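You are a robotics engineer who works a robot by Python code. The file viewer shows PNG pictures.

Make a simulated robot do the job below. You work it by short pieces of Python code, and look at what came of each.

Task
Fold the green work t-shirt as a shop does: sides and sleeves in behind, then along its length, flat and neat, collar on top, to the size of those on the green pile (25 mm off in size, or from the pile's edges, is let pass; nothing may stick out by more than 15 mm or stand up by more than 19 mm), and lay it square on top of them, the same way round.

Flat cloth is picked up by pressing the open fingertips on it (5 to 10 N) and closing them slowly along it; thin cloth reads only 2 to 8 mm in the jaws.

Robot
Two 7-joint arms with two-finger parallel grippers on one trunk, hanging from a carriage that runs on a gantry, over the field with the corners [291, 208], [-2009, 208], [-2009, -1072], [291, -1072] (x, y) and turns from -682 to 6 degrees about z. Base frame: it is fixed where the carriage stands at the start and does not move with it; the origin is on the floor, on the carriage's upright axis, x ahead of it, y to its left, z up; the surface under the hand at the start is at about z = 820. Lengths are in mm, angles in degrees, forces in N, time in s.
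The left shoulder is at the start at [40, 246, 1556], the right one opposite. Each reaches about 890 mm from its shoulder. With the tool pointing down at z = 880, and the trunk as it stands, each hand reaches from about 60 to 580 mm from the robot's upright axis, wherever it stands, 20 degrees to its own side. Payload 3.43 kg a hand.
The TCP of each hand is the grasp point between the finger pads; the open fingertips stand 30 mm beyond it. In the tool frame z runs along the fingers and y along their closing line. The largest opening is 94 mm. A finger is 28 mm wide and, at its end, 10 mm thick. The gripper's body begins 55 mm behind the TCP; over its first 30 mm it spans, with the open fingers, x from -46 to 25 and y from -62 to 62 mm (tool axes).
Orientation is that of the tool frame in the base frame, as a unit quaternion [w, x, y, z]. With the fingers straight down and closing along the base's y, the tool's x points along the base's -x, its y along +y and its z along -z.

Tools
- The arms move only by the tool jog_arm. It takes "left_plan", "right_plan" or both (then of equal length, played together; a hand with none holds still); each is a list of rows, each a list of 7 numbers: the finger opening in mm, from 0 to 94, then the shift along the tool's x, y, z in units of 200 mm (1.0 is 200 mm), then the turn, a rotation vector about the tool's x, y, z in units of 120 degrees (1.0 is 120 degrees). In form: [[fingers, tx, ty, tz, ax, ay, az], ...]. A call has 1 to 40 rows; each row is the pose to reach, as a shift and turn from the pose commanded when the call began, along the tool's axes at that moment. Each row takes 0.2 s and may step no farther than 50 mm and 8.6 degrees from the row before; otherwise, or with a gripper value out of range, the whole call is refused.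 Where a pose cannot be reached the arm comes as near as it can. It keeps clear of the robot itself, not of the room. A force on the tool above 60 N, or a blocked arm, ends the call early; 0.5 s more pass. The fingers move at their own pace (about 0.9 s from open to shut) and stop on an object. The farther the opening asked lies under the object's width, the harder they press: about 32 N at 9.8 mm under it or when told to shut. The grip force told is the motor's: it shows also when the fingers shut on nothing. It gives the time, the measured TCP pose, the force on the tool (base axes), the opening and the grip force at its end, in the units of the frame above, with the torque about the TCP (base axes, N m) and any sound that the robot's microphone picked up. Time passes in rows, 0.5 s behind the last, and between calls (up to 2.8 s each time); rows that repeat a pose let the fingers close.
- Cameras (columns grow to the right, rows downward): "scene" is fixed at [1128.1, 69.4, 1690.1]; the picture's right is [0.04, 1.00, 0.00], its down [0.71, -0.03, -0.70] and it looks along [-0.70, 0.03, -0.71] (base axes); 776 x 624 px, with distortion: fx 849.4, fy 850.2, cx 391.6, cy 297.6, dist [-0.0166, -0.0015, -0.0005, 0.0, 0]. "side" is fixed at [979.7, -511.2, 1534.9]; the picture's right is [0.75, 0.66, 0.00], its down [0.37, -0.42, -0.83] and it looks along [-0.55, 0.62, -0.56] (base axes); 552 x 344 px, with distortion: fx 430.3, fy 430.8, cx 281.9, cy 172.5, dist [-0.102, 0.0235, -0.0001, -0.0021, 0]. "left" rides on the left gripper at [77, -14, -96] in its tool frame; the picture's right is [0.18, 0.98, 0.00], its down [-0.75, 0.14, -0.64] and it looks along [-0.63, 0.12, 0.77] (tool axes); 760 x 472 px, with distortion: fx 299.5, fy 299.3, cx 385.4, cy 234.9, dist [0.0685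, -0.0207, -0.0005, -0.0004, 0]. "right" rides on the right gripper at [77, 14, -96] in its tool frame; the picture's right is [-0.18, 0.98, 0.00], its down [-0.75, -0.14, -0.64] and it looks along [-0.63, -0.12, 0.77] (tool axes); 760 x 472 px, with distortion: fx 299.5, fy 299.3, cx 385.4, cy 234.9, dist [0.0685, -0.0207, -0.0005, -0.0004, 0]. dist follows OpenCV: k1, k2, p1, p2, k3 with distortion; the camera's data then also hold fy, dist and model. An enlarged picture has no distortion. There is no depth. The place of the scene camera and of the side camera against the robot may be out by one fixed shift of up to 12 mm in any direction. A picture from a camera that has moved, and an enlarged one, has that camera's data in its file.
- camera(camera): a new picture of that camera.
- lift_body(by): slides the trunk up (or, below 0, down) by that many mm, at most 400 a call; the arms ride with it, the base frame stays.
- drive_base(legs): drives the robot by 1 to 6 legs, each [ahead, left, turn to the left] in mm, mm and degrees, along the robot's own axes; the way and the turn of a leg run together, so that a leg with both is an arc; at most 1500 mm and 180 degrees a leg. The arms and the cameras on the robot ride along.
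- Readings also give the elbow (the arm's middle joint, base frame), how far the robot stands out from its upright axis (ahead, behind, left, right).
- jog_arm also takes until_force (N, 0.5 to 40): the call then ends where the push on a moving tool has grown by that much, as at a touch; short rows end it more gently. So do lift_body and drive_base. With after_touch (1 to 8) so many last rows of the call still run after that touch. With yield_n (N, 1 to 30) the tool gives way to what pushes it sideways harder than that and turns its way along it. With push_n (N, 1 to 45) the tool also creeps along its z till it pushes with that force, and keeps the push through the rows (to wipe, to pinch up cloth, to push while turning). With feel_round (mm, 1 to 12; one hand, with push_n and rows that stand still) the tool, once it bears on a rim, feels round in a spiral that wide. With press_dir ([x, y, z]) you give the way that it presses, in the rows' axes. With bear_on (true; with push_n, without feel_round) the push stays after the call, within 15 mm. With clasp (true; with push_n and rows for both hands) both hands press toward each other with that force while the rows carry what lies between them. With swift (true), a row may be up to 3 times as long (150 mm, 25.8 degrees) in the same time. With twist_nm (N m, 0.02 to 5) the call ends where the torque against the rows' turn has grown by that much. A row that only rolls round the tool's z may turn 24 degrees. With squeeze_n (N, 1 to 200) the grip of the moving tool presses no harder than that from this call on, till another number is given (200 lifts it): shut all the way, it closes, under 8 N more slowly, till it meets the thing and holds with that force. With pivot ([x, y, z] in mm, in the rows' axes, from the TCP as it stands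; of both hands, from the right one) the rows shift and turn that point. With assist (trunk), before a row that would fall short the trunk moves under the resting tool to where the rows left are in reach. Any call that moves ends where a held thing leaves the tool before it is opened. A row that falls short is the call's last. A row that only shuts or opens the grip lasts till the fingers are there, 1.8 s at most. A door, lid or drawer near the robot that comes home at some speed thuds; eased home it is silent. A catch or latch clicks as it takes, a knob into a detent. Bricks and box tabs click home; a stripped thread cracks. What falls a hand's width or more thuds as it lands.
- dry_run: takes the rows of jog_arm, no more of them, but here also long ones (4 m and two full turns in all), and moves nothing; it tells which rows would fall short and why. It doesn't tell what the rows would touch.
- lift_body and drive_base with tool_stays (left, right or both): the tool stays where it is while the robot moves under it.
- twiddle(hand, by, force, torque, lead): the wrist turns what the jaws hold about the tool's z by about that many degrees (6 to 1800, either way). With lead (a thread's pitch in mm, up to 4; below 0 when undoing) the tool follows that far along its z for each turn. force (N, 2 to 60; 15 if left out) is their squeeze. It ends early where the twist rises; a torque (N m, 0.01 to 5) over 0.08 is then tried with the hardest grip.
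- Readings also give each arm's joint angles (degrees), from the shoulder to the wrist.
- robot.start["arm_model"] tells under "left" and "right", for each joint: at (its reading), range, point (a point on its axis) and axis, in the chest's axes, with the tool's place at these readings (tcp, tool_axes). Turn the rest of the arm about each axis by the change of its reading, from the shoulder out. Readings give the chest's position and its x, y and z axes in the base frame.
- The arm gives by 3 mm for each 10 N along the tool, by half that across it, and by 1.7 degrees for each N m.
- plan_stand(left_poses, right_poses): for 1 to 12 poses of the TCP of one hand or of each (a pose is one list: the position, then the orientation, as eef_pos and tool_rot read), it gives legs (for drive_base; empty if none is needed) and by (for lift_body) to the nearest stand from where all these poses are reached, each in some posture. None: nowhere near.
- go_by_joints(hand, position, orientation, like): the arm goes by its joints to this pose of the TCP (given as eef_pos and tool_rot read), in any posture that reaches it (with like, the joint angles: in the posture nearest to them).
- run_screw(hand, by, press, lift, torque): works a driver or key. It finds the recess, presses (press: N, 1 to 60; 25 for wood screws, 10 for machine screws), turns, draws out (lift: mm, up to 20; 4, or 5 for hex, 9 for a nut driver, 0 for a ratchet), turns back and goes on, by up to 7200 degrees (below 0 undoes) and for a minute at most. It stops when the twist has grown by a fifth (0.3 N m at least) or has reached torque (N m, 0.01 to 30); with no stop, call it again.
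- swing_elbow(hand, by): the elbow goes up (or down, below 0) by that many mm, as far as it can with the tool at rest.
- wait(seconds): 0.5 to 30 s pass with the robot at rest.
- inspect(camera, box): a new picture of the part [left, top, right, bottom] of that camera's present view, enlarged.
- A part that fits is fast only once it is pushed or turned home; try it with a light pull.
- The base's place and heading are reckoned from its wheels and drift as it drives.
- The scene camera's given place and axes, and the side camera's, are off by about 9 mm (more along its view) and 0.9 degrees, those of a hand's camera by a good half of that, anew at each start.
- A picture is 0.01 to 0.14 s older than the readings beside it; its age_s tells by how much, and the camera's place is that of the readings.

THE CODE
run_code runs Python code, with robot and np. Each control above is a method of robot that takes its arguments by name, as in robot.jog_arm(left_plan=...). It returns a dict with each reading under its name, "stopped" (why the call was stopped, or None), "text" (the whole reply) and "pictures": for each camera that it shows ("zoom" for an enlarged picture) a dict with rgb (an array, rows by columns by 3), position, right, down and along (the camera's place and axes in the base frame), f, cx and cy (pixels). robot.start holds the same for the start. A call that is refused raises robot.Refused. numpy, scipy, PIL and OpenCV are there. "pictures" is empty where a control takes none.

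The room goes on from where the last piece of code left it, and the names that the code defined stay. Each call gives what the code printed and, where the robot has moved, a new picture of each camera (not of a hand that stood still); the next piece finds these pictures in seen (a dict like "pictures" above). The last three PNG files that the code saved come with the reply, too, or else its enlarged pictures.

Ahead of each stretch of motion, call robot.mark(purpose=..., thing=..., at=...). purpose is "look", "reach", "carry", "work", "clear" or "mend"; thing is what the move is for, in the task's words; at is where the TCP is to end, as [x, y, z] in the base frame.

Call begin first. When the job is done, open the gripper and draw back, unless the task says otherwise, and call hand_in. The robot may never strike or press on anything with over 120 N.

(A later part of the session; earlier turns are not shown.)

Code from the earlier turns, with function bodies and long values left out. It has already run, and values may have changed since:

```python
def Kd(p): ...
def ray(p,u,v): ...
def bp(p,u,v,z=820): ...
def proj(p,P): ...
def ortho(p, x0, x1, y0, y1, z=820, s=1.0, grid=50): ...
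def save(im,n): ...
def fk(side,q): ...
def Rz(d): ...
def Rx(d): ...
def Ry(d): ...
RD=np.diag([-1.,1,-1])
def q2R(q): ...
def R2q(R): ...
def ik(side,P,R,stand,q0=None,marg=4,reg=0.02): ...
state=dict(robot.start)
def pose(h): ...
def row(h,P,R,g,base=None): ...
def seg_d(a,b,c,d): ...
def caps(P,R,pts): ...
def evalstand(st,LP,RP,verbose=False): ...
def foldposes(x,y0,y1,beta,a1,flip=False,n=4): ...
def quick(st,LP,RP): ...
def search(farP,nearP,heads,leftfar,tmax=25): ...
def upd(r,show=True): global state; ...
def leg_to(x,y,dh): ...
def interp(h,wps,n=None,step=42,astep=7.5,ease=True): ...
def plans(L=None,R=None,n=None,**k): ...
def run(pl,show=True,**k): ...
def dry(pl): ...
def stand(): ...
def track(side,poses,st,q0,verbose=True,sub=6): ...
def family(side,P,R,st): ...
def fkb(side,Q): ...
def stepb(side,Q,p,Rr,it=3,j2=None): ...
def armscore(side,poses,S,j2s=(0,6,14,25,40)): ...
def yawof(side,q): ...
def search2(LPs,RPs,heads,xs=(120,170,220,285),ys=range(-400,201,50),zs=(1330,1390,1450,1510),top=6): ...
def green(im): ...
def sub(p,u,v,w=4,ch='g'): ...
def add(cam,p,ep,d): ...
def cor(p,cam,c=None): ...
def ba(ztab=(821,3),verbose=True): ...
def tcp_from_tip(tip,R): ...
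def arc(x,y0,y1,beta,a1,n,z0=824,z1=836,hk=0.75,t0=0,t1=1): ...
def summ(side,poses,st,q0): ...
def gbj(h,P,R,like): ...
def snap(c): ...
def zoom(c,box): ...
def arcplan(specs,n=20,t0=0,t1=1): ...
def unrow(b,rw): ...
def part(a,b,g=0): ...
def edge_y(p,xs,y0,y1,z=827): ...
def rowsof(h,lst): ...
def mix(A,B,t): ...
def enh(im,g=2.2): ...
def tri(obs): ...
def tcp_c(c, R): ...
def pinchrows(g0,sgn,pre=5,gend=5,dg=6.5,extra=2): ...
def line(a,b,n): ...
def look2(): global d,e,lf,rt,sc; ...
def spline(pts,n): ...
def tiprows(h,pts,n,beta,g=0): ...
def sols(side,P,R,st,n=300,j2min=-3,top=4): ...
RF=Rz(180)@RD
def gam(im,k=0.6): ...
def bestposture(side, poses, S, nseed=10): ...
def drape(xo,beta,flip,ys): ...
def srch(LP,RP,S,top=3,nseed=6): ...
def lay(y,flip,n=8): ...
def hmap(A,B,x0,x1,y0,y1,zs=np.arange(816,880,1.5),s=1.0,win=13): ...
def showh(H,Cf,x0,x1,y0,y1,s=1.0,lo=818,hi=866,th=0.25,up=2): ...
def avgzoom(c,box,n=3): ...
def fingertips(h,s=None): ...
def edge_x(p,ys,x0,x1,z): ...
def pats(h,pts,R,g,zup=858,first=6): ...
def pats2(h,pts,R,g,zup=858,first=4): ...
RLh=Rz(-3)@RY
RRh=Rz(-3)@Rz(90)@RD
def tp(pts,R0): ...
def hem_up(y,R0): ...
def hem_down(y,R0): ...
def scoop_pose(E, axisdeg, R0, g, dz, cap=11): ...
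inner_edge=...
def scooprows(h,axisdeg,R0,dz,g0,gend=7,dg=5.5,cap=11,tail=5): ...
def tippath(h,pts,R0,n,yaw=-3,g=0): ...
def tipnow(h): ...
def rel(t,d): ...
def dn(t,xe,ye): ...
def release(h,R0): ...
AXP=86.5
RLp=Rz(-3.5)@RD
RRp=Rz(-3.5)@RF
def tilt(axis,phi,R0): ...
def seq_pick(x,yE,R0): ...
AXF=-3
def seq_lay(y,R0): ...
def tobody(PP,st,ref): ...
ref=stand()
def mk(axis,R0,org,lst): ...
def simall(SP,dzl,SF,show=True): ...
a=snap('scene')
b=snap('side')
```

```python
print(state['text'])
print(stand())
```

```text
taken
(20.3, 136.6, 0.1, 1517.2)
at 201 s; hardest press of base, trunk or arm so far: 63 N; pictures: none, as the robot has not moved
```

```python
SP=(265,-165,80,1420)
st=stand();print(state['left_elbow'],state['right_elbow'],state['stands out'],state['trunk travel left (down, up)'])
W={}
for h,x,yE,R0 in(('left',272,280,RLp),('right',503,262,RRp)):
    A=tobody(mk(AXP,R0,(x,yE),[(26,915,11)]),SP,st)
    W[h]=[(A[0][0],A[0][1],52)]
    print(h,A[0][0]);track(h,A,st,state[h+'_joint angles'])
pl=plans(L=W['left'],R=W['right']);print(len(pl['left_plan']));dry(pl)
# path of the base
def arc(x0,y0,h0,leg,n=10):
    out=[]
    for t in np.linspace(0,1,n+1):
        th=np.radians(leg[2])*t
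        if abs(th)<1e-6: d=np.array(leg[:2])*t
        else: d=np.array([[np.sin(th),-(1-np.cos(th))],[1-np.cos(th),np.sin(th)]])/th@np.array(leg[:2])*t
        p=Rz(h0)[:2,:2]@d+[x0,y0];out.append((p[0],p[1],h0+leg[2]*t))
    return np.array(out)
def leg_from(x0,y0,h0,x,y,dh):
    D=(Rz(h0).T@[x-x0,y-y0,0])[:2];th=np.radians(dh)
    V=np.array([[np.sin(th),-(1-np.cos(th))],[1-np.cos(th),np.sin(th)]])/th
    a=np.linalg.solve(V,D);return [float(a[0]),float(a[1]),float(dh)]
x0,y0,h0=state['robot x, y, heading']
l1=leg_from(x0,y0,h0,120,-120,-60);l2=leg_from(120,-120,h0-60,200,-230,-100);l3=leg_from(200,-230,h0-160,265,-165,-120-h0)
for s_,l in(((x0,y0,h0),l1),((120,-120,h0-60),l2),((200,-230,h0-160),l3)):
    print(np.round(l,1));print(arc(*s_,l,5).round(0))
```

```text
[209.0, 361.0, 1212.0] [224.0, -51.0, 1224.0] [560.0, 90.0, 310.0, 310.0] [-671.0, 110.0]
left [ 491.1  211.4 1041.6]
left [  15.8  -11.5  -10.1   80.3  -13.5 -108.8  -56.7] 0.0 [ 179.6  310.5 1207.1]
right [ 513.9  -19.2 1041.6]
right [  18.2   -7.4   -1.6   79.2  -20.5 -110.   -72. ] 0.0 [ 195.4  -65.  1207.9]
7
dry: every row is in reach
[ 226.3 -181.5  -60. ]
[[  19.  138.    0.]
 [  60.   97.  -12.]
 [  92.   49.  -24.]
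 [ 113.   -5.  -36.]
 [ 123.  -62.  -48.]
 [ 120. -120.  -60.]]
[  86.8  128.3 -100. ]
[[ 120. -120.  -60.]
 [ 150. -127.  -80.]
 [ 175. -145. -100.]
 [ 194. -170. -120.]
 [ 202. -199. -140.]
 [ 200. -230. -160.]]
[  -9.8 -110.8 -120.1]
[[ 200. -230. -160.]
 [ 199. -208. -184.]
 [ 207. -187. -208.]
 [ 222. -172. -232.]
 [ 243. -164. -256.]
 [ 265. -165. -280.]]
at 201 s; hardest press of base, trunk or arm so far: 63 N; pictures: scene, side
```

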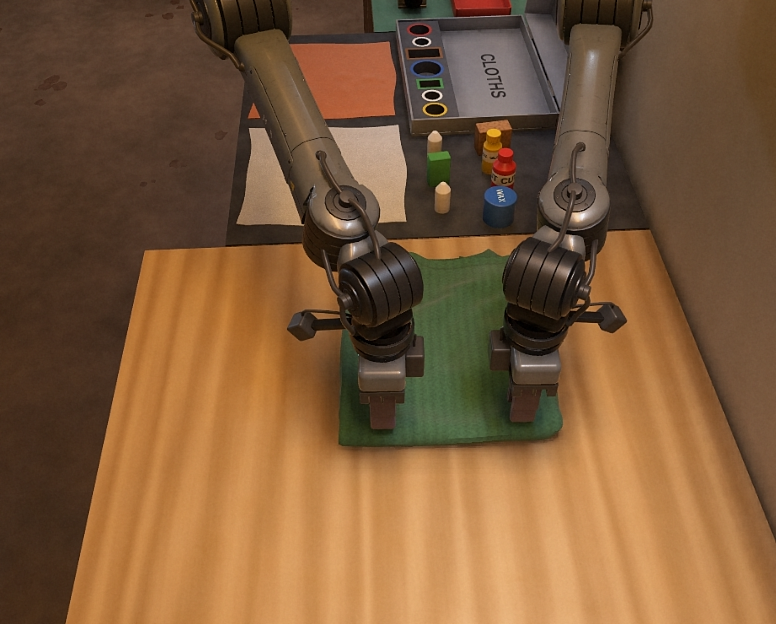

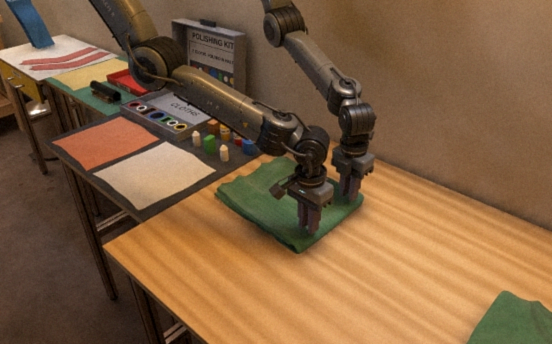

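```python
W={}
for h,x,yE,R0 in(('left',272,280,RLp),('right',503,262,RRp)):
    A=tobody(mk(AXP,R0,(x,yE),[(26,903,11)]),SP,st)
    W[h]=[(A[0][0],A[0][1],52)]
pl=plans(L=W['left'],R=W['right'])
robot.mark(purpose='reach',thing='green work t-shirt',at=[272,306,860])
r=run(pl)
print(state['left_elbow'],state['right_elbow'],state['stands out'])
```

```text
t 203.5 stopped None base [19.1, 138.0, 0.1] chest [20.1, 136.6, 1517.3]
left [490.5, 210.7, 1029.2] [-0.065, 0.664, 0.742, -0.07] F [-0.5, -2.3, 1.1] open 51.7 grip 0.0 q [15.9, -9.7, -13.9, 78.7, -4.5, -106.8, -62.9]
right [514.5, -19.2, 1029.6] [0.071, 0.74, -0.665, -0.067] F [-0.8, -1.0, -1.4] open 52.0 grip 0.0 q [18.6, -7.5, -0.5, 76.8, -23.4, -108.3, -69.5]
["left joints allow a turn about the tool's z of: [10.0, -30.0]", "right joints allow a turn about the tool's z of: [50.0, -130.0]", 'hardest press of base, trunk or arm so far: 63 N', 'stops so far: 1']
[180.0, 318.0, 1206.0] [197.0, -65.0, 1209.0] [590.0, 90.0, 310.0, 310.0]
at 203 s; hardest press of base, trunk or arm so far: 63 N; pictures: scene, right, left, side
```

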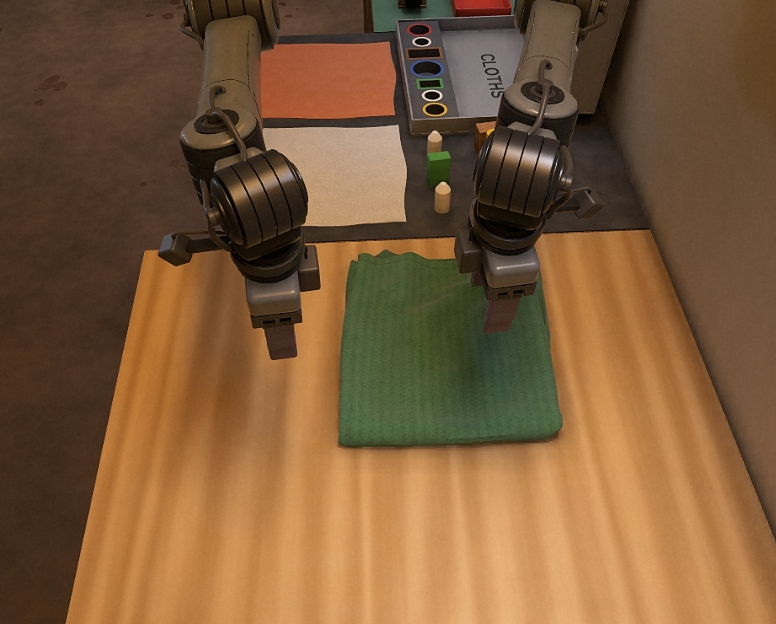

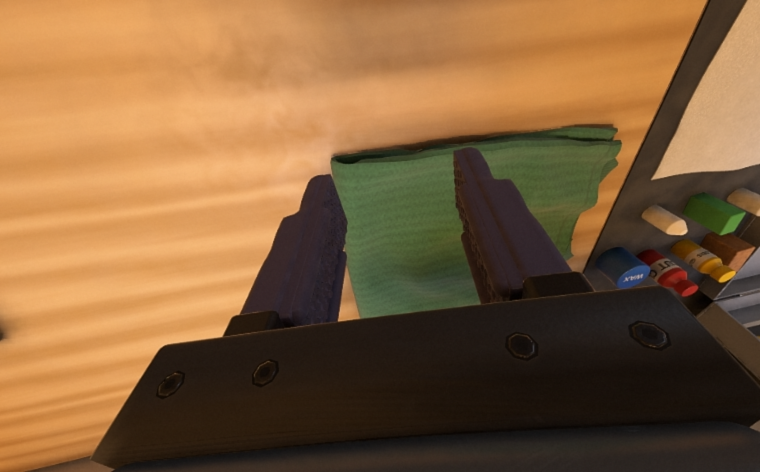

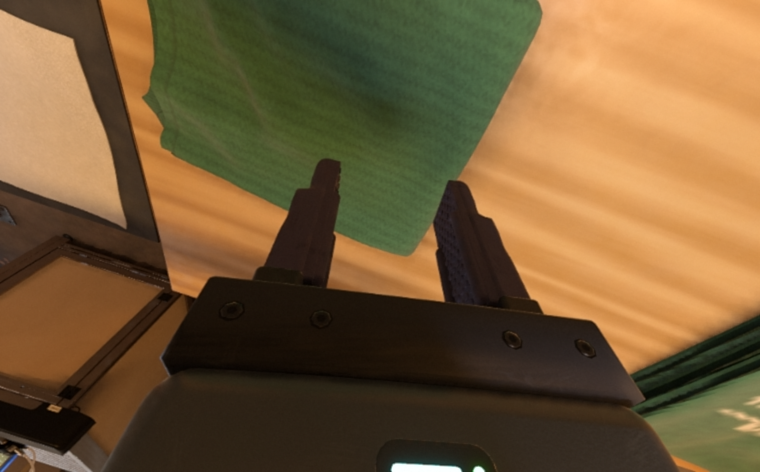

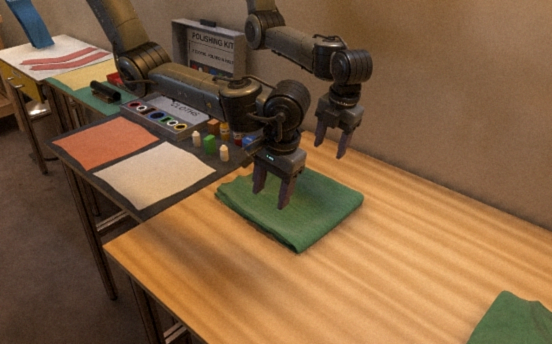

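```python
F0L=snap('left');F0R=snap('right');F0S=snap('scene')
F0Z=zoom('scene',[320,235,580,460]);F0D=zoom('side',[200,140,380,265])
save(F0Z['rgb'],'z.png')
H,Cf=hmap(F0Z,F0D,180,570,20,340)
save(showh(H,Cf,180,570,20,340,up=2),'h.png')
save(np.hstack([ortho(F0Z,170,580,10,350,z=836,s=1.6),ortho(F0L,170,580,10,350,z=836,s=1.6)]),'o.png')
```

```text
at 203 s; hardest press of base, trunk or arm so far: 63 N; pictures: z.png, h.png, o.png
```

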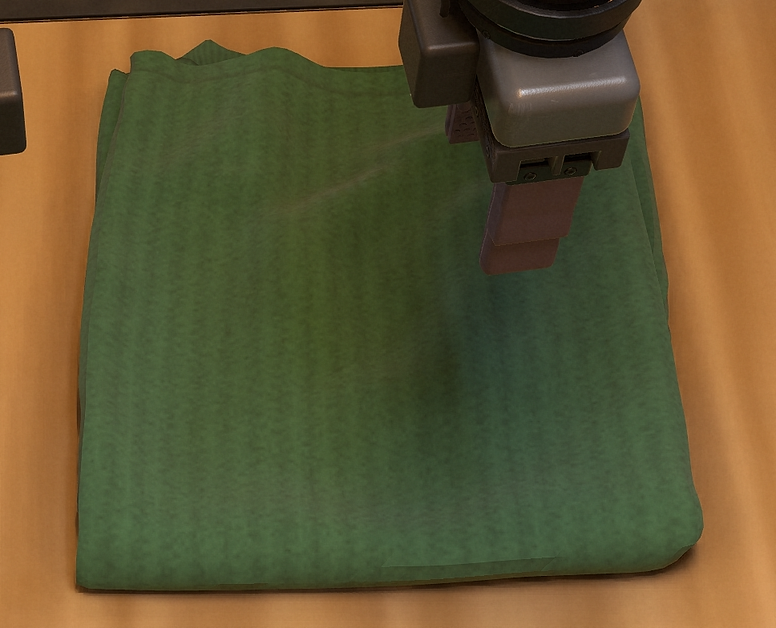

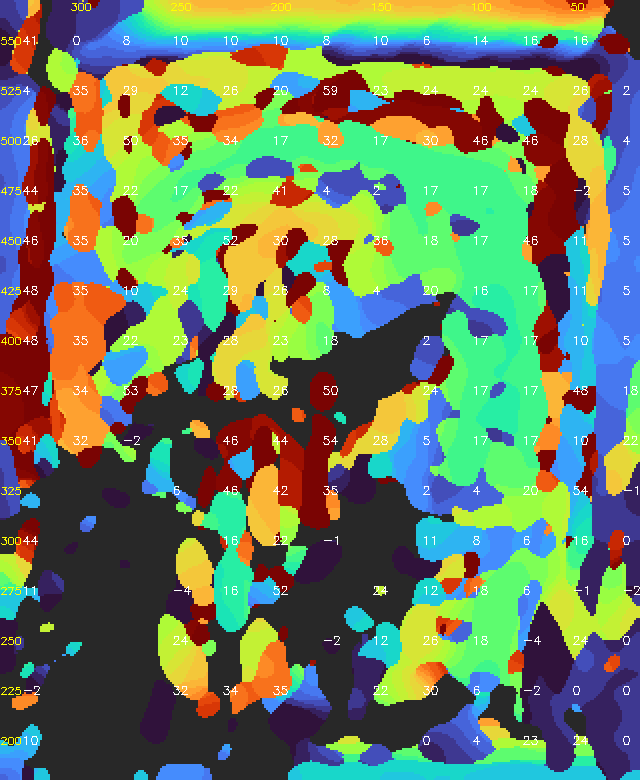

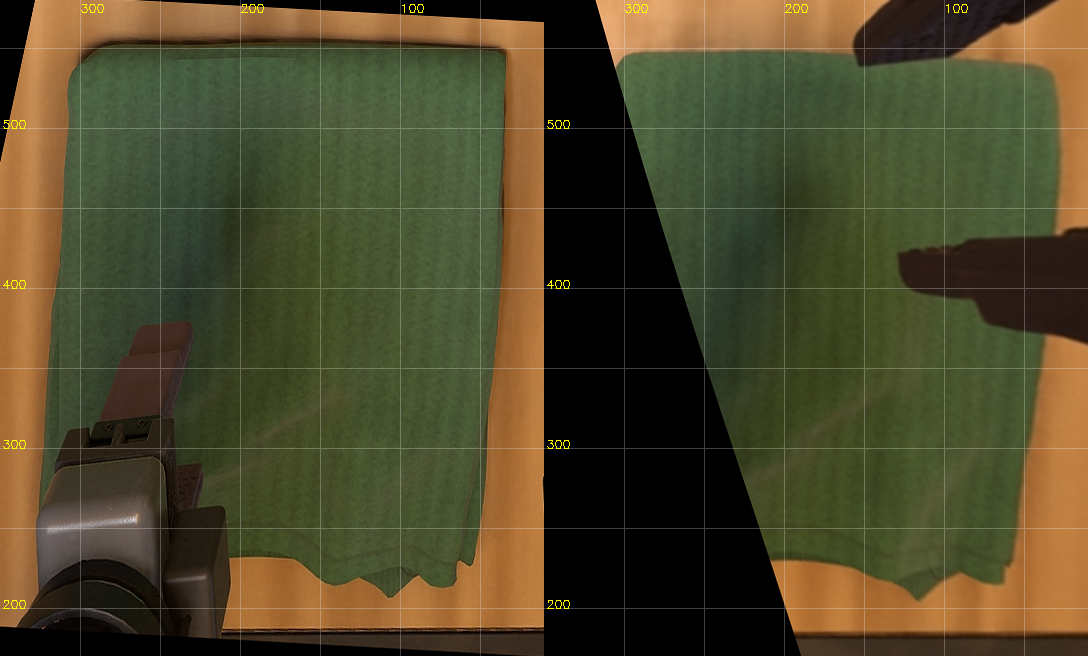

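```python
for uv in((60,240),(170,290),(60,400),(90,420),(20,460)):
    print(uv,bp(F0L,*uv,0).round(0),bp(F0L,*uv,820).round(0))
for uv in((5,5),(5,300),(5,620),(100,5)):
    print(uv,bp(F0S,*uv,0).round(0),bp(F0S,*uv,1000).round(0))
save(gam(zoom('left',[0,200,300,472])['rgb']),'z.png')
x0,y0,h0=state['robot x, y, heading']
l1=leg_from(x0,y0,h0,180,-190,-100);l2=leg_from(180,-190,h0-100,265,-165,-180)
for s_,l in(((x0,y0,h0),l1),((180,-190,h0-100),l2)):
    A=arc(*s_,l,6);print(np.round(l,1));print(np.c_[A,A[:,0]+590*np.cos(np.radians(A[:,2])),A[:,1]+590*np.sin(np.radians(A[:,2]))].round(0))
```

```text
(60, 240) [-1318. -1523.     0.] [ -15. -212.  820.]
(170, 290) [ -665. -1681.     0.] [ 166. -255.  820.]
(60, 400) [-2523. -4926.     0.] [ -348. -1153.   820.]
(90, 420) [-2291. -5433.     0.] [ -284. -1294.   820.]
(20, 460) [ -5697. -11067.      0.] [-1227. -2853.   820.]
(5, 5) [-2291. -1380.     0.] [-263. -519. 1000.]
(5, 300) [-551. -921.    0.] [ 445. -332. 1000.]
(5, 620) [ 365. -683.    0.] [ 817. -236. 1000.]
(100, 5) [-2263.  -979.     0.] [-251. -356. 1000.]
[ 403.9 -100.5 -100. ]
[[  19.  138.    0.  609.  139.]
 [  83.  112.  -17.  649.  -56.]
 [ 137.   69.  -33.  630. -255.]
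 [ 176.   12.  -50.  556. -440.]
 [ 197.  -54.  -67.  432. -596.]
 [ 199. -123.  -83.  268. -709.]
 [ 180. -190. -100.   79. -771.]]
[-124.8  -61.6 -180. ]
[[ 180. -190. -100.   79. -771.]
 [ 179. -167. -130. -199. -620.]
 [ 190. -147. -160. -364. -350.]
 [ 210. -135. -190. -371.  -34.]
 [ 233. -134. -220. -220.  244.]
 [ 253. -145. -250.   50.  409.]
 [ 265. -165. -280.  366.  416.]]
at 203 s; hardest press of base, trunk or arm so far: 63 N; pictures: z.png
```

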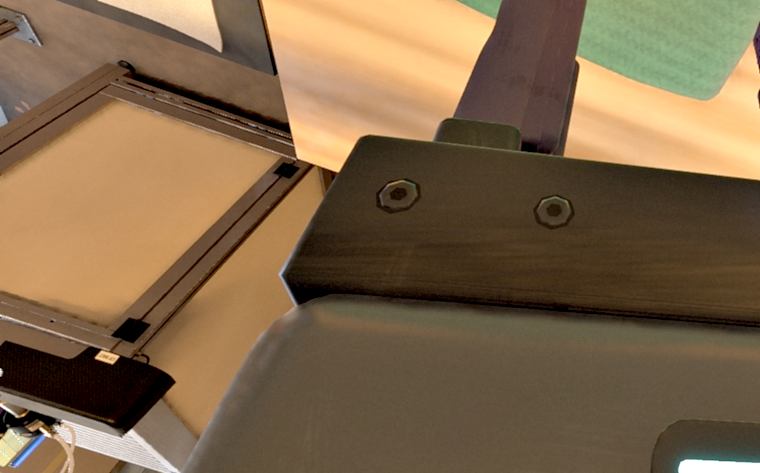

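```python
robot.mark(purpose='reach',thing='green work t-shirt',at=[272,306,1029])
r=robot.drive_base(legs=[l1,l2]);upd(r);print(r['text'][-400:])
```

```text
t 216.4 stopped None base [261.2, -167.8, 77.6] chest [263.0, -169.2, 1517.2]
left [293.0, 306.4, 1029.5] [-0.008, 0.054, 0.994, -0.095] F [2.5, -0.9, 1.6] open 51.7 grip 0.1 q [17.0, -7.3, -20.8, 78.2, 15.0, -107.0, -76.6]
right [522.2, 279.7, 1029.7] [0.096, 0.994, -0.056, -0.007] F [1.2, -0.2, -0.8] open 52.0 grip 0.1 q [18.5, -7.5, -0.6, 76.8, -23.3, -108.2, -69.4]
.3, -108.2, -69.4]
right_elbow: [498.0, -41.0, 1209.0]
trunk travel left (down, up): [-670.0, 111.0]
robot x, y, heading: [261.2, -167.8, 77.6]
stands out: [590.0, 90.0, 310.0, 310.0]
chest position: [263.0, -169.2, 1517.2]
chest axes: [[0.2151, 0.9766, 0.0004], [-0.9766, 0.2151, -0.0002], [-0.0003, -0.0003, 1.0]]
hardest press of base, trunk or arm so far: 63 N
stops so far: 1
cut short: leg 1, 2
at 216 s; hardest press of base, trunk or arm so far: 63 N; pictures: scene, right, left, side
```

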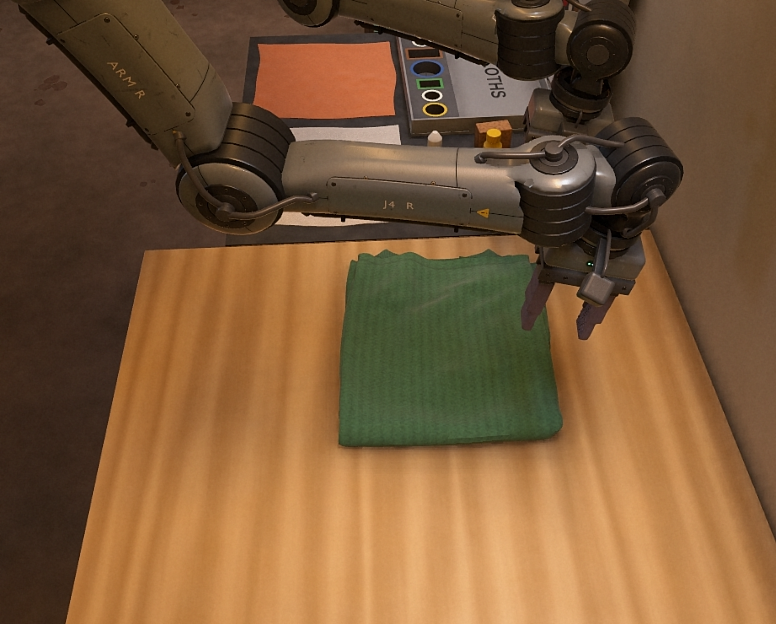

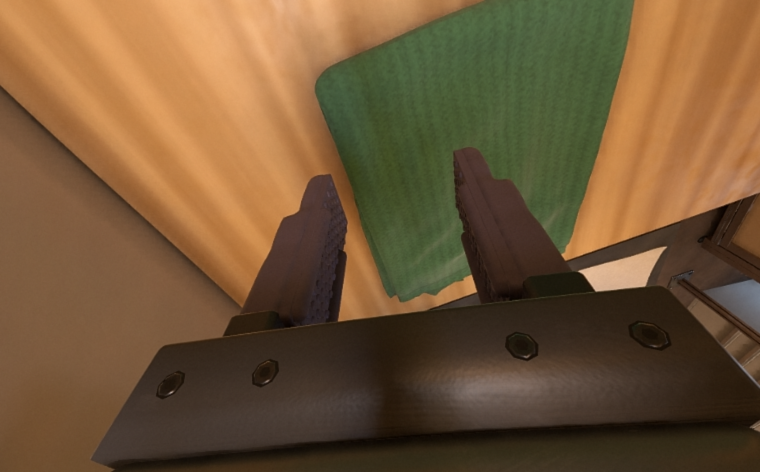

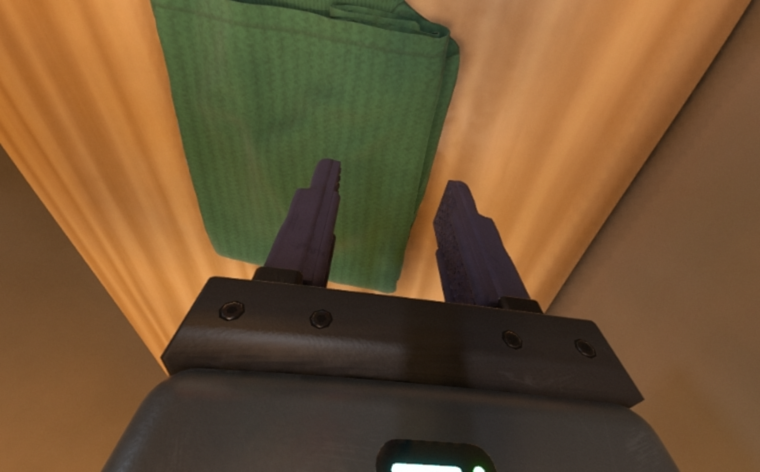

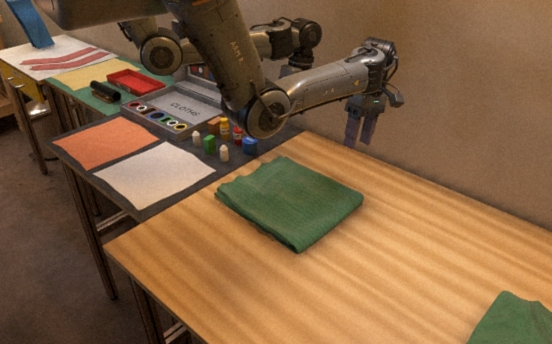

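```python
print(r['text'][:300])
F1L=snap('left');F1R=snap('right');F1Z=zoom('scene',[320,235,580,460]);F1D=zoom('side',[200,140,380,265])
save(np.hstack([ortho(p,160,580,10,370,z=836,s=1.3) for p in(F1Z,F1L,F1R)]),'o.png')
save(np.hstack([ortho(p,130,700,-280,540,z=820,s=0.6) for p in(snap('scene'),F1L,F1R)]),'o2.png')
xs=[240,260,280,300,350,400,450,480,500,520]
for p in(F1Z,F1L,F1R,F1D):print(edge_y(p,xs,360,280,827))
```

```text
time: 216.4
left_eef_pos: [293.0, 306.4, 1029.5]
left_tool_rot: [-0.008, 0.054, 0.994, -0.095]
left_contact_force: [2.5, -0.9, 1.6]
left_torque: [0.07, 0.57, 0.02]
left_opening: 51.7
left_grasp_force: 0.1
left_joint angles: [17.0, -7.3, -20.8, 78.2, 15.0, -107.0, -76.6]
left_elbow: [111.0, 34.0, 120
{240: 325.5, 260: 317.0, 280: 307.5, 300: 299.5, 350: 322.0, 400: 316.5, 450: None, 480: 311.5, 500: 310.0, 520: 310.5}
{240: 322.5, 260: 329.5, 280: 328.5, 300: 326.5, 350: 322.0, 400: 316.5, 450: 309.5, 480: 307.0, 500: 307.0, 520: 306.0}
{240: None, 260: 329.0, 280: 327.5, 300: 325.0, 350: 321.5, 400: 316.0, 450: 310.0, 480: 309.0, 500: 308.0, 520: 307.5}
{240: None, 260: 327.5, 280: 324.0, 300: 324.0, 350: 325.5, 400: None, 450: None, 480: 324.5, 500: 325.0, 520: 325.0}
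at 216 s; hardest press of base, trunk or arm so far: 63 N; pictures: o.png, o2.png
```

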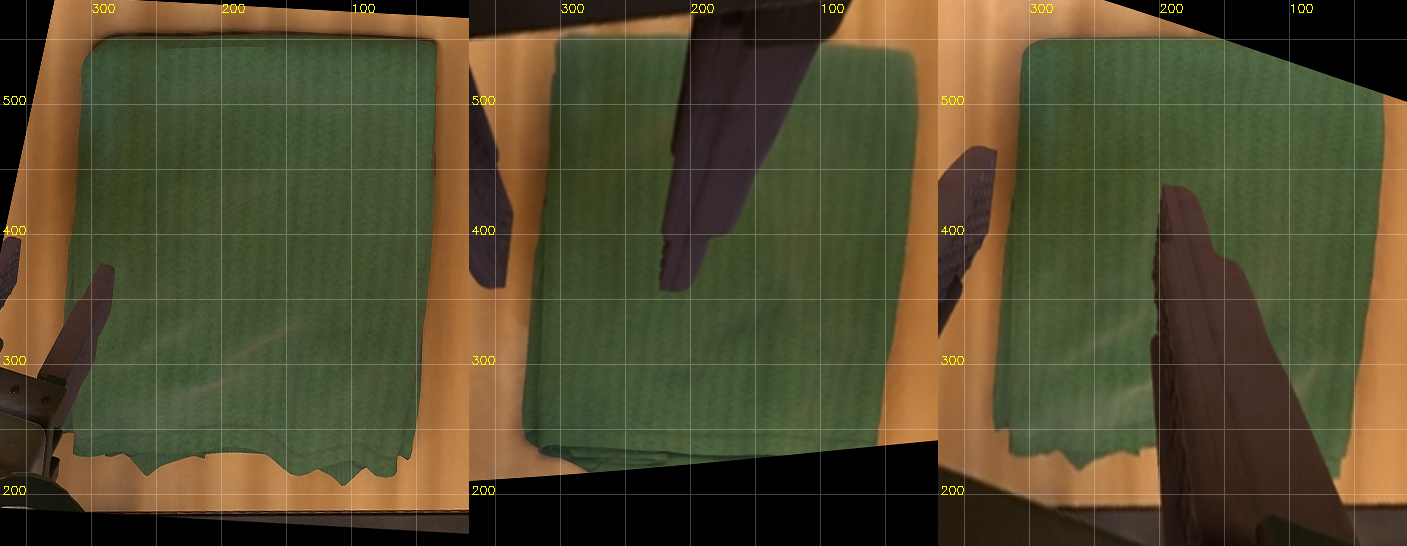

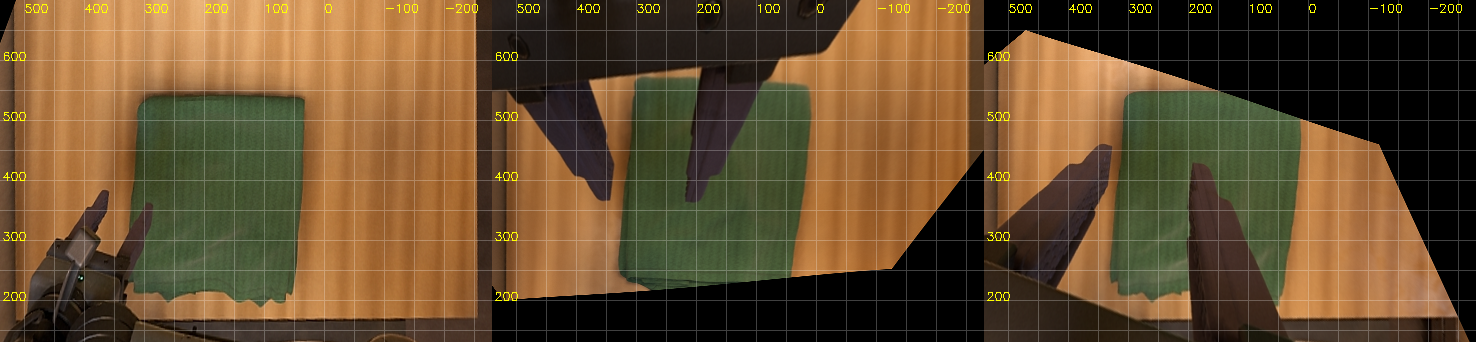

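```python
save(gam(zoom('left',[300,0,500,125])['rgb']),'a.png')
save(gam(zoom('left',[300,80,540,310])['rgb']),'b.png')
save(gam(zoom('right',[280,40,520,310])['rgb']),'c.png')
```

```text
at 216 s; hardest press of base, trunk or arm so far: 63 N; pictures: a.png, b.png, c.png
```

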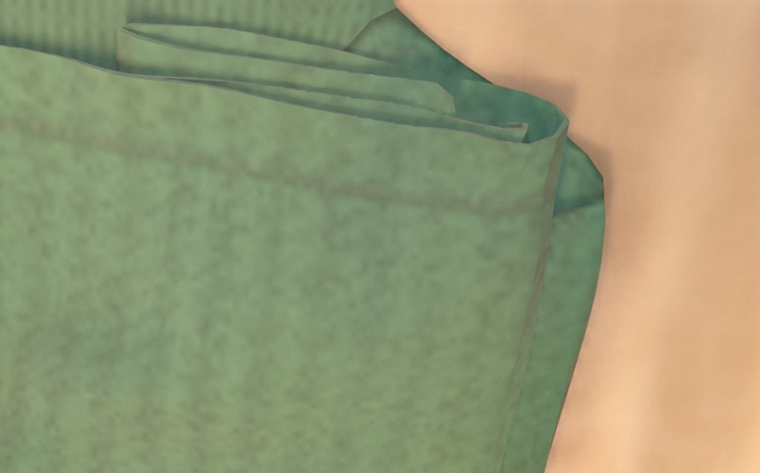

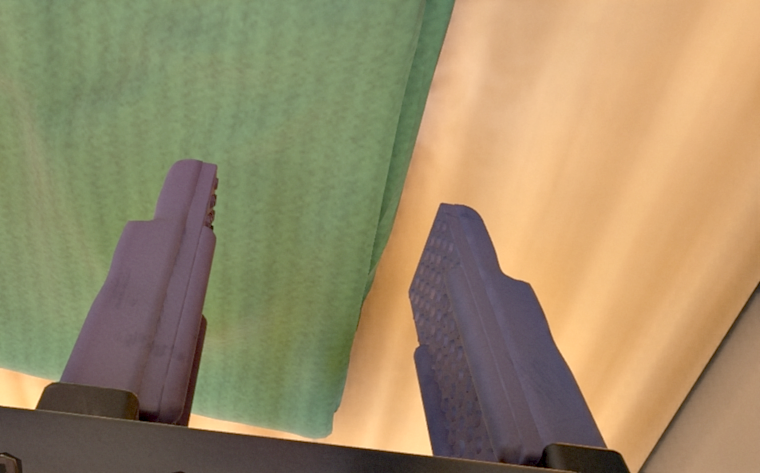

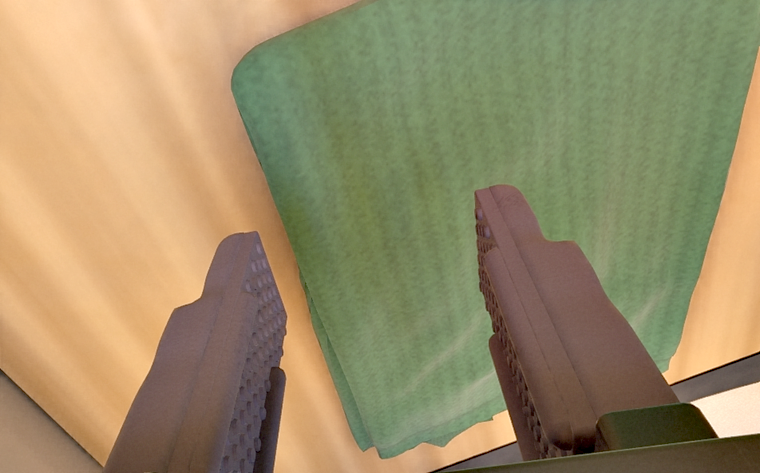

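```python
st=stand()
for zc in(1517,1470,1420):
  print('chest',zc)
  for h,x,yE,R0 in(('left',274,281,RLp),('right',503,262,RRp)):
    PP=mk(AXP,R0,(x,yE),[(26,880,11),(26,826,11),(14,826,24),(5,828,30),(0,880,20),(-10,930,5),(-20,975,-8),(-10,1050,-20),(0,1120,-35)])
    Q=np.array(track(h,PP,(*st[:3],zc),state[h+'_joint angles'],False,8))
    err=[round(float(np.linalg.norm(Rz(st[2])@fk(h,q)[0]+[st[0],st[1],zc]-P))) for q,(P,R) in zip(Q,PP)]
    print(h,err);print(Q.round(0)[[1,3,4,6,7,8]])
```

```text
chest 1517
left [0, 0, 8, 16, 0, 0, 0, 0, 0]
[[ 26. -12.  -8.  36.  10. -73. -77.]
 [ 40. -11.   1.  10.   0. -76. -72.]
 [ 21. -11.  -8.  51.   1. -92. -70.]
 [  2.   5. -31.  98.   7. -91. -57.]
 [  7.  16. -43. 111.  10. -93. -46.]
 [ 24.  30. -64. 122.   9. -94. -25.]]
right [0, 0, 18, 26, 0, 0, 0, 0, 0]
[[ 37.  -6. -13.  20. -11. -67. -75.]
 [ 42.  -9.  -7.  10.   0. -76. -87.]
 [ 28.  -7. -10.  43.   0. -91. -87.]
 [  0.   1. -15.  97.   1. -89. -85.]
 [ -3.   4. -17. 112.   2. -88. -83.]
 [ -6.  11. -21. 124.   4. -80. -79.]]
chest 1470
left [0, 0, 0, 0, 0, 0, 0, 0, 0]
[[  20.  -10.  -12.   53.   13.  -85.  -78.]
 [  39.  -13.   -0.   20.    7.  -87.  -77.]
 [  18.  -10.  -12.   63.   11. -101.  -77.]
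 [   4.    7.  -35.  104.   16.  -98.  -62.]
 [  11.   17.  -45.  117.   16. -101.  -50.]
 [  24.   28.  -60.  126.   11. -101.  -30.]]
right [0, 0, 1, 9, 0, 0, 0, 0, 0]
[[  27.   -4.  -11.   45.  -19.  -83.  -69.]
 [  45.   -9.   -7.   10.    0.  -84.  -87.]
 [  24.   -6.  -11.   57.   -0. -101.  -87.]
 [   1.    1.  -15.  104.    0.  -97.  -84.]
 [  -1.    3.  -16.  117.    0.  -95.  -82.]
 [  -3.    9.  -19.  128.    1.  -88.  -78.]]
chest 1420
left [0, 0, 0, 0, 0, 0, 0, 0, 0]
[[  17.   -9.  -15.   66.   14.  -94.  -78.]
 [  28.  -12.   -6.   45.   12. -103.  -80.]
 [  17.   -9.  -15.   72.   14. -110.  -78.]
 [   7.    7.  -35.  110.   16. -106.  -61.]
 [  13.   15.  -43.  121.   14. -109.  -50.]
 [  24.   24.  -53.  130.    7. -109.  -34.]]
right [0, 0, 0, 0, 0, 0, 0, 0, 0]
[[  23.   -5.   -8.   59.  -22.  -93.  -68.]
 [  38.   -7.   -5.   31.  -17.  -99.  -72.]
 [  23.   -8.   -2.   66.  -23. -110.  -70.]
 [   3.   -8.   -4.  109.  -28. -106.  -69.]
 [   1.   -9.   -4.  121.  -29. -105.  -69.]
 [  -0.   -8.   -5.  132.  -30.  -98.  -67.]]
at 216 s; hardest press of base, trunk or arm so far: 63 N; pictures: none, as the robot has not moved
```

```python
robot.mark(purpose='reach',thing='green work t-shirt',at=[276,312,862])
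r=robot.lift_body(by=-92);upd(r,False)
EL=np.array([274,281.5,831]);ER=np.array([503,262,832])
W={}
for h,E,R0 in(('left',EL,RLp),('right',ER,RRp)):
    P,R=scoop_pose(E+[0,0,20],AXP,R0,52,10,30);W[h]=[(P,R,52)];print(P)
pl=plans(L=W['left'],R=W['right']);print(len(pl['left_plan']))
if dry(pl): r=run(pl)
for h in('left','right'):print(inner_edge(h,AXP))
```

```text
[275.9 312.7 875.4]
[504.9 293.2 876.4]
3
dry: every row is in reach
t 219.2 stopped None base [261.2, -167.9, 77.6] chest [262.9, -169.4, 1425.7]
left [276.1, 313.0, 875.7] [-0.001, 0.032, 0.995, -0.098] F [1.8, -1.6, 3.3] open 51.7 grip 0.0 q [16.8, -8.6, -15.4, 68.2, 14.3, -96.9, -78.1]
right [505.6, 292.9, 875.8] [0.096, 0.995, -0.032, -0.004] F [1.6, 0.7, -0.8] open 52.0 grip 0.1 q [22.3, -5.1, -6.2, 61.8, -22.9, -96.1, -67.8]
["left joints allow a turn about the tool's z of: [180.0, -100.0]", "right joints allow a turn about the tool's z of: [240.0, -170.0]", 'hardest press of base, trunk or arm so far: 63 N', 'stops so far: 1']
(array([274.2, 281.9, 851.3]), array([277.5, 332.5, 841.2]))
(array([503.5, 261.7, 851.3]), array([506.8, 312.6, 841.4]))
at 219 s; hardest press of base, trunk or arm so far: 63 N; pictures: scene, right, left, side
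```

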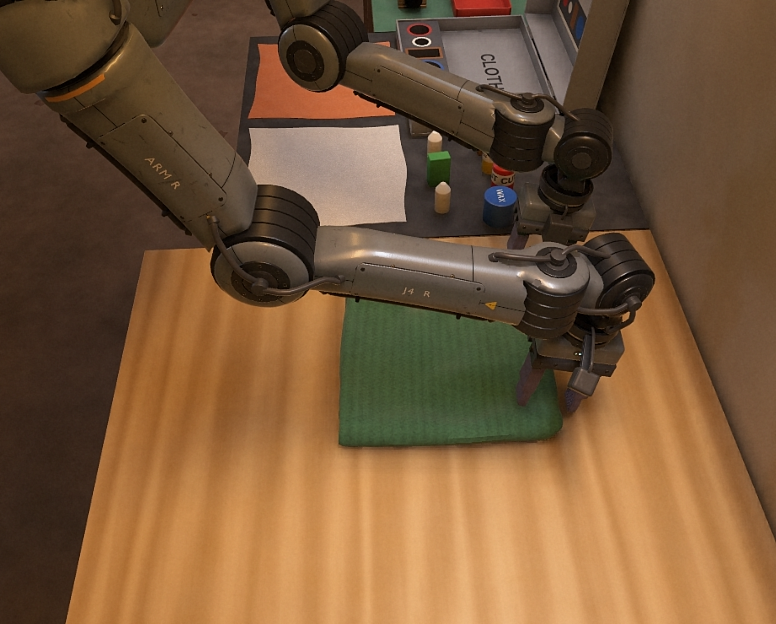

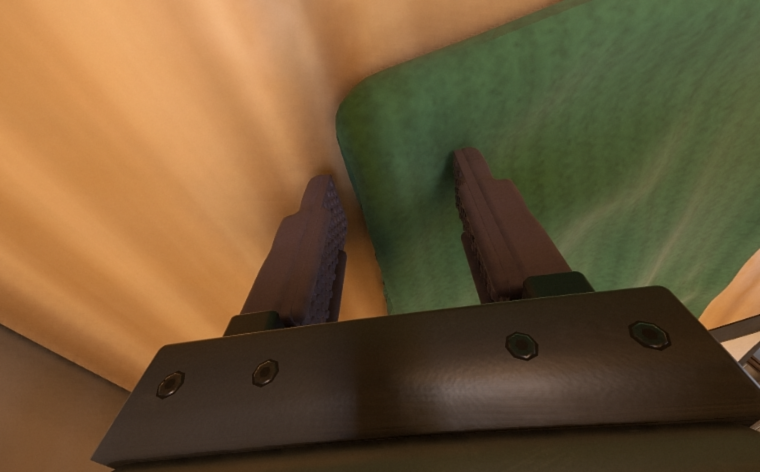

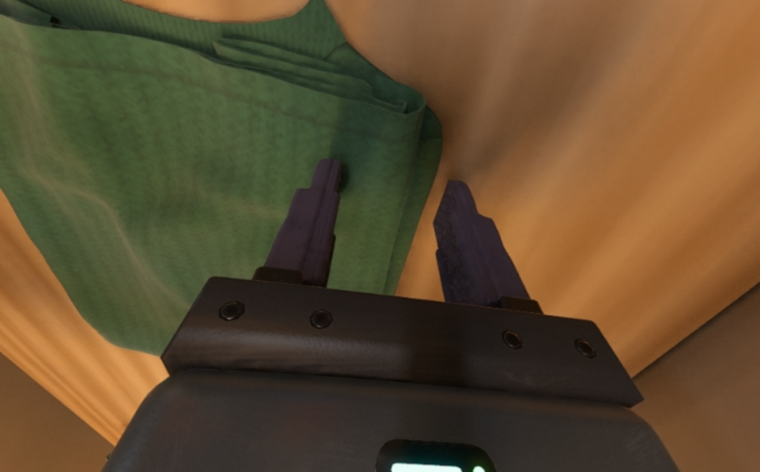

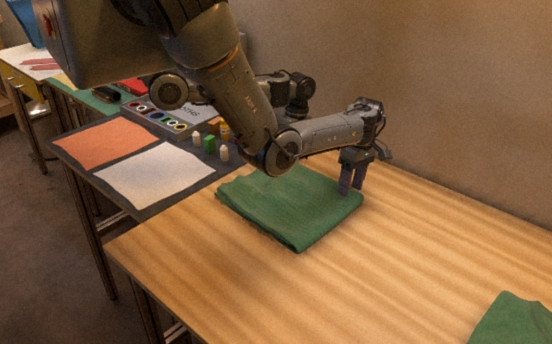

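```python
F2L=snap('left');F2R=snap('right');F2D=snap('side')
for z in(824,830,836):
    print(z,edge_y(F2L,[250,260,275,290,300],360,280,z),edge_y(F2R,[480,490,503,517,525],360,280,z))
H,Cf=hmap(F1L,F2L,225,330,220,340,s=2,win=9);a=showh(H,Cf,225,330,220,340,s=2,up=2)
H,Cf=hmap(F1R,F2R,450,555,200,320,s=2,win=9);b=showh(H,Cf,450,555,200,320,s=2,up=2)
save(np.hstack([a,b]),'h.png')
save(gam(zoom('scene',[470,340,610,450])['rgb']),'a.png')
for uv in((68,84),(135,72)):
    print([bp(F2D,*uv,z).round(0) for z in(1300,1250,1200)])
```

```text
824 {250: 328.0, 260: 329.5, 275: 329.0, 290: 327.5, 300: 326.5} {480: 308.5, 490: 308.0, 503: 308.0, 517: 307.5, 525: 307.0}
830 {250: 328.5, 260: 329.5, 275: 328.5, 290: 326.5, 300: 326.0} {480: 308.0, 490: 307.5, 503: 308.0, 517: 307.5, 525: 307.0}
836 {250: 328.5, 260: 329.0, 275: 327.5, 290: 326.5, 300: 325.5} {480: 308.0, 490: 307.5, 503: 307.5, 517: 307.0, 525: 306.5}
[array([ 382., -299., 1300.]), array([ 249., -252., 1250.]), array([ 116., -205., 1200.])]
[array([ 418., -210., 1300.]), array([ 293., -144., 1250.]), array([ 168.,  -77., 1200.])]
at 219 s; hardest press of base, trunk or arm so far: 63 N; pictures: h.png, a.png
```

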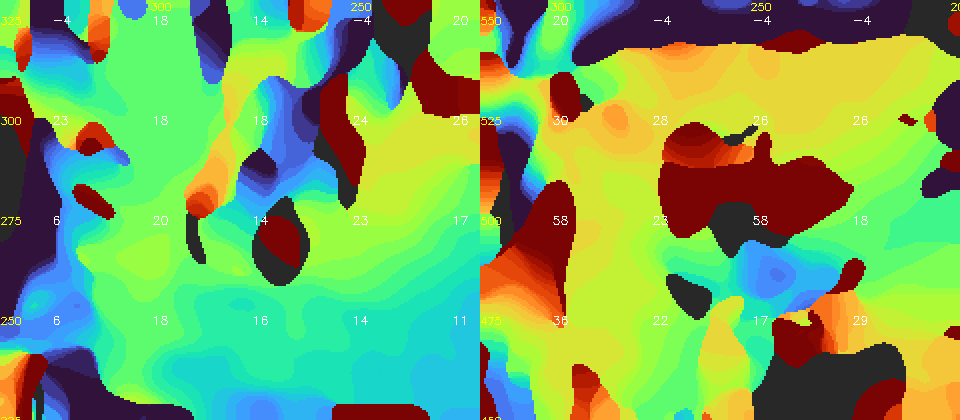

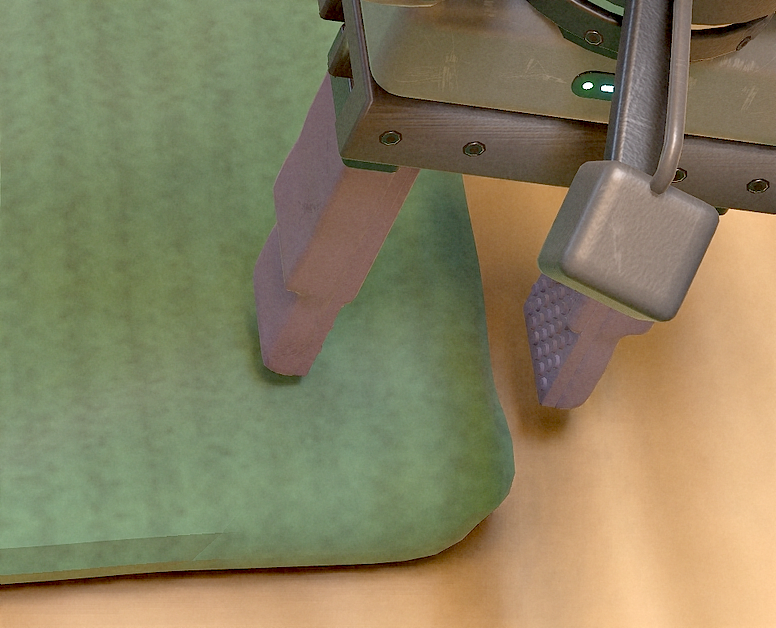

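```python
robot.mark(purpose='work',thing='green work t-shirt',at=[276,314,855])
EL=np.array([274,283,833]);ER=np.array([503,263.5,833])
pl={}
for h,E,R0 in(('left',EL,RLp),('right',ER,RRp)):
    pl[h+'_plan']=[row(h,*scoop_pose(E+[0,0,d],AXP,R0,52,10,30),52) for d in(9,3,0)]
r=run(pl,False)
print(state['left_contact_force'],state['right_contact_force'])
for h in('left','right'):print(inner_edge(h,AXP))
r=run({h+'_plan':[[52,0,0,0,0,0,0]]*4 for h in('left','right')},push_n=6)
for h in('left','right'):print(inner_edge(h,AXP))
```

```text
["left joints allow a turn about the tool's z of: [250.0, -50.0]", "right joints allow a turn about the tool's z of: [210.0, -230.0]", 'hardest press of base, trunk or arm so far: 63 N', 'stops so far: 1']
[2.2, -1.6, 2.5] [0.9, -0.8, -0.8]
(array([273.4, 283.1, 832.3]), array([276.5, 333.7, 822.6]))
(array([502.3, 263.8, 833.5]), array([505.6, 314.7, 823.6]))
t 221.4 stopped None base [261.2, -167.9, 77.6] chest [262.8, -169.4, 1425.7]
left [275.6, 314.1, 856.2] [-0.005, 0.03, 0.995, -0.091] F [0.4, -1.8, 6.3] open 51.5 grip 0.0 q [17.3, -8.9, -15.1, 64.4, 13.8, -93.1, -77.6]
right [504.3, 294.5, 855.4] [0.093, 0.995, -0.031, -0.004] F [1.3, -2.2, 7.9] open 51.5 grip 0.0 q [23.5, -4.4, -8.0, 57.1, -22.1, -91.8, -67.5]
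["left joints allow a turn about the tool's z of: [250.0, -40.0]", "right joints allow a turn about the tool's z of: [200.0, -230.0]", 'hardest press of base, trunk or arm so far: 63 N', 'stops so far: 1']
(array([273.6, 283.4, 831.4]), array([276.7, 333.9, 822. ]))
(array([502.3, 263.7, 830.7]), array([505.5, 314.2, 821.1]))
at 221 s; hardest press of base, trunk or arm so far: 63 N; pictures: scene, right, left, side
```

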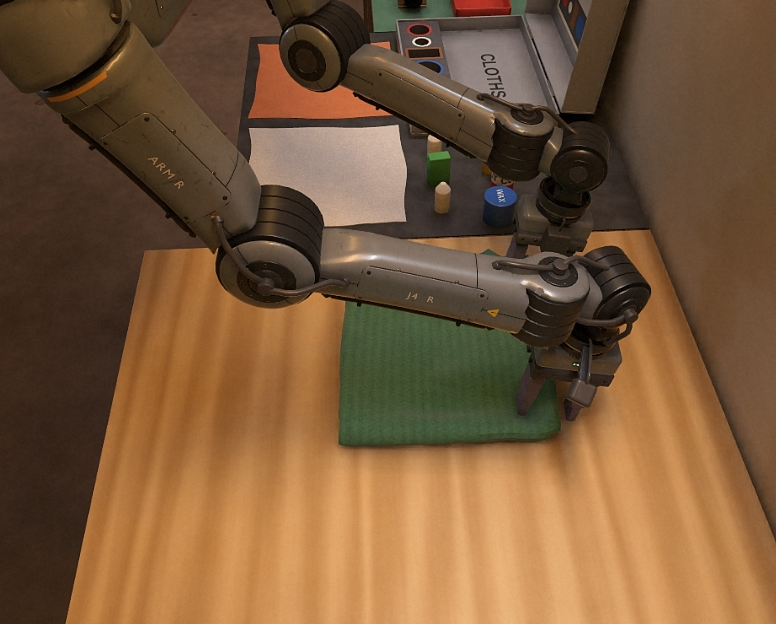

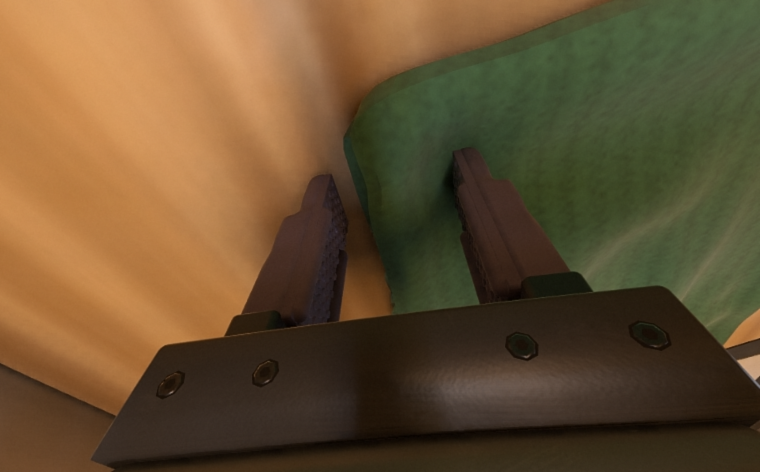

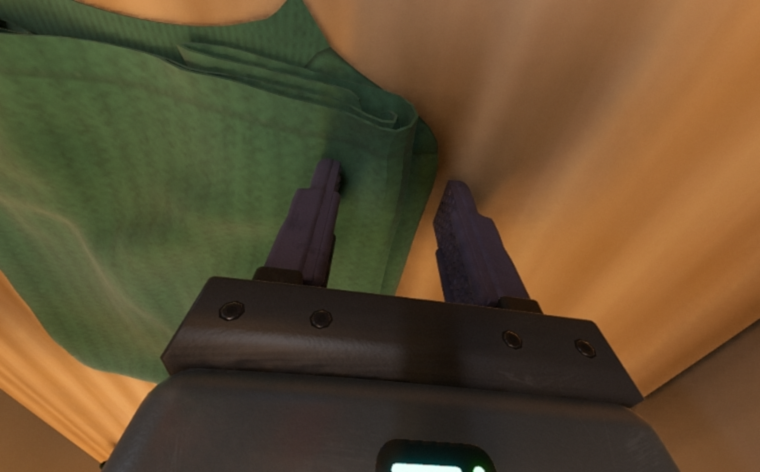

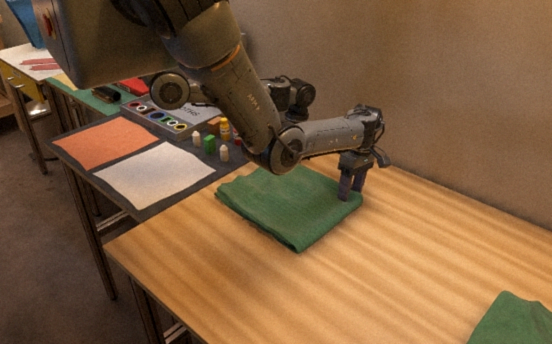

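```python
def scoop_part(h,R0,gs,dz=10,cap=30,gend=10):
    E=inner_edge(h,AXP)[0];prev=state[h+'_opening'];b0=scoop_pose(E,AXP,R0,prev,dz,cap);rows=[]
    for g in gs:
        ge=max(0.75*max(g,prev-9)+0.25*prev,gend);P,R=scoop_pose(E,AXP,R0,ge,dz,cap)
        rows.append(row(h,P,R,g,base=b0));prev=max(g,prev-9)
    return rows
gs=[47,42,37,32,28,28]
pl={'left_plan':scoop_part('left',RLp,gs),'right_plan':scoop_part('right',RRp,gs)}
r=run(pl,push_n=6)
for h in('left','right'):print(inner_edge(h,AXP))
save(gam(zoom('scene',[470,340,610,450])['rgb']),'a.png')
save(gam(zoom('left',[280,60,500,260])['rgb']),'b.png')
save(gam(zoom('right',[280,60,500,260])['rgb']),'c.png')
```

```text
t 223.0 stopped None base [261.2, -167.8, 77.6] chest [263.2, -167.9, 1425.7]
left [275.6, 310.5, 856.3] [-0.005, 0.029, 0.984, -0.176] F [2.0, 0.1, 7.1] open 25.9 grip 0.5 q [22.4, -11.0, -10.0, 55.4, 12.1, -98.5, -78.8]
right [504.5, 291.9, 855.6] [0.174, 0.984, -0.03, -0.004] F [2.1, 3.2, 5.1] open 26.6 grip 1.5 q [30.0, -6.0, -6.2, 45.2, -20.9, -96.4, -69.0]
["left joints allow a turn about the tool's z of: [180.0, -90.0]", "right joints allow a turn about the tool's z of: [310.0, -140.0]", 'hardest press of base, trunk or arm so far: 63 N', 'stops so far: 1']
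(array([274.3, 288. , 832.6]), array([275.7, 312.2, 823.7]))
(array([503.2, 269.2, 832. ]), array([504.7, 294.1, 822.9]))
at 223 s; hardest press of base, trunk or arm so far: 63 N; pictures: scene, right, left, side, a.png, b.png, c.png
```

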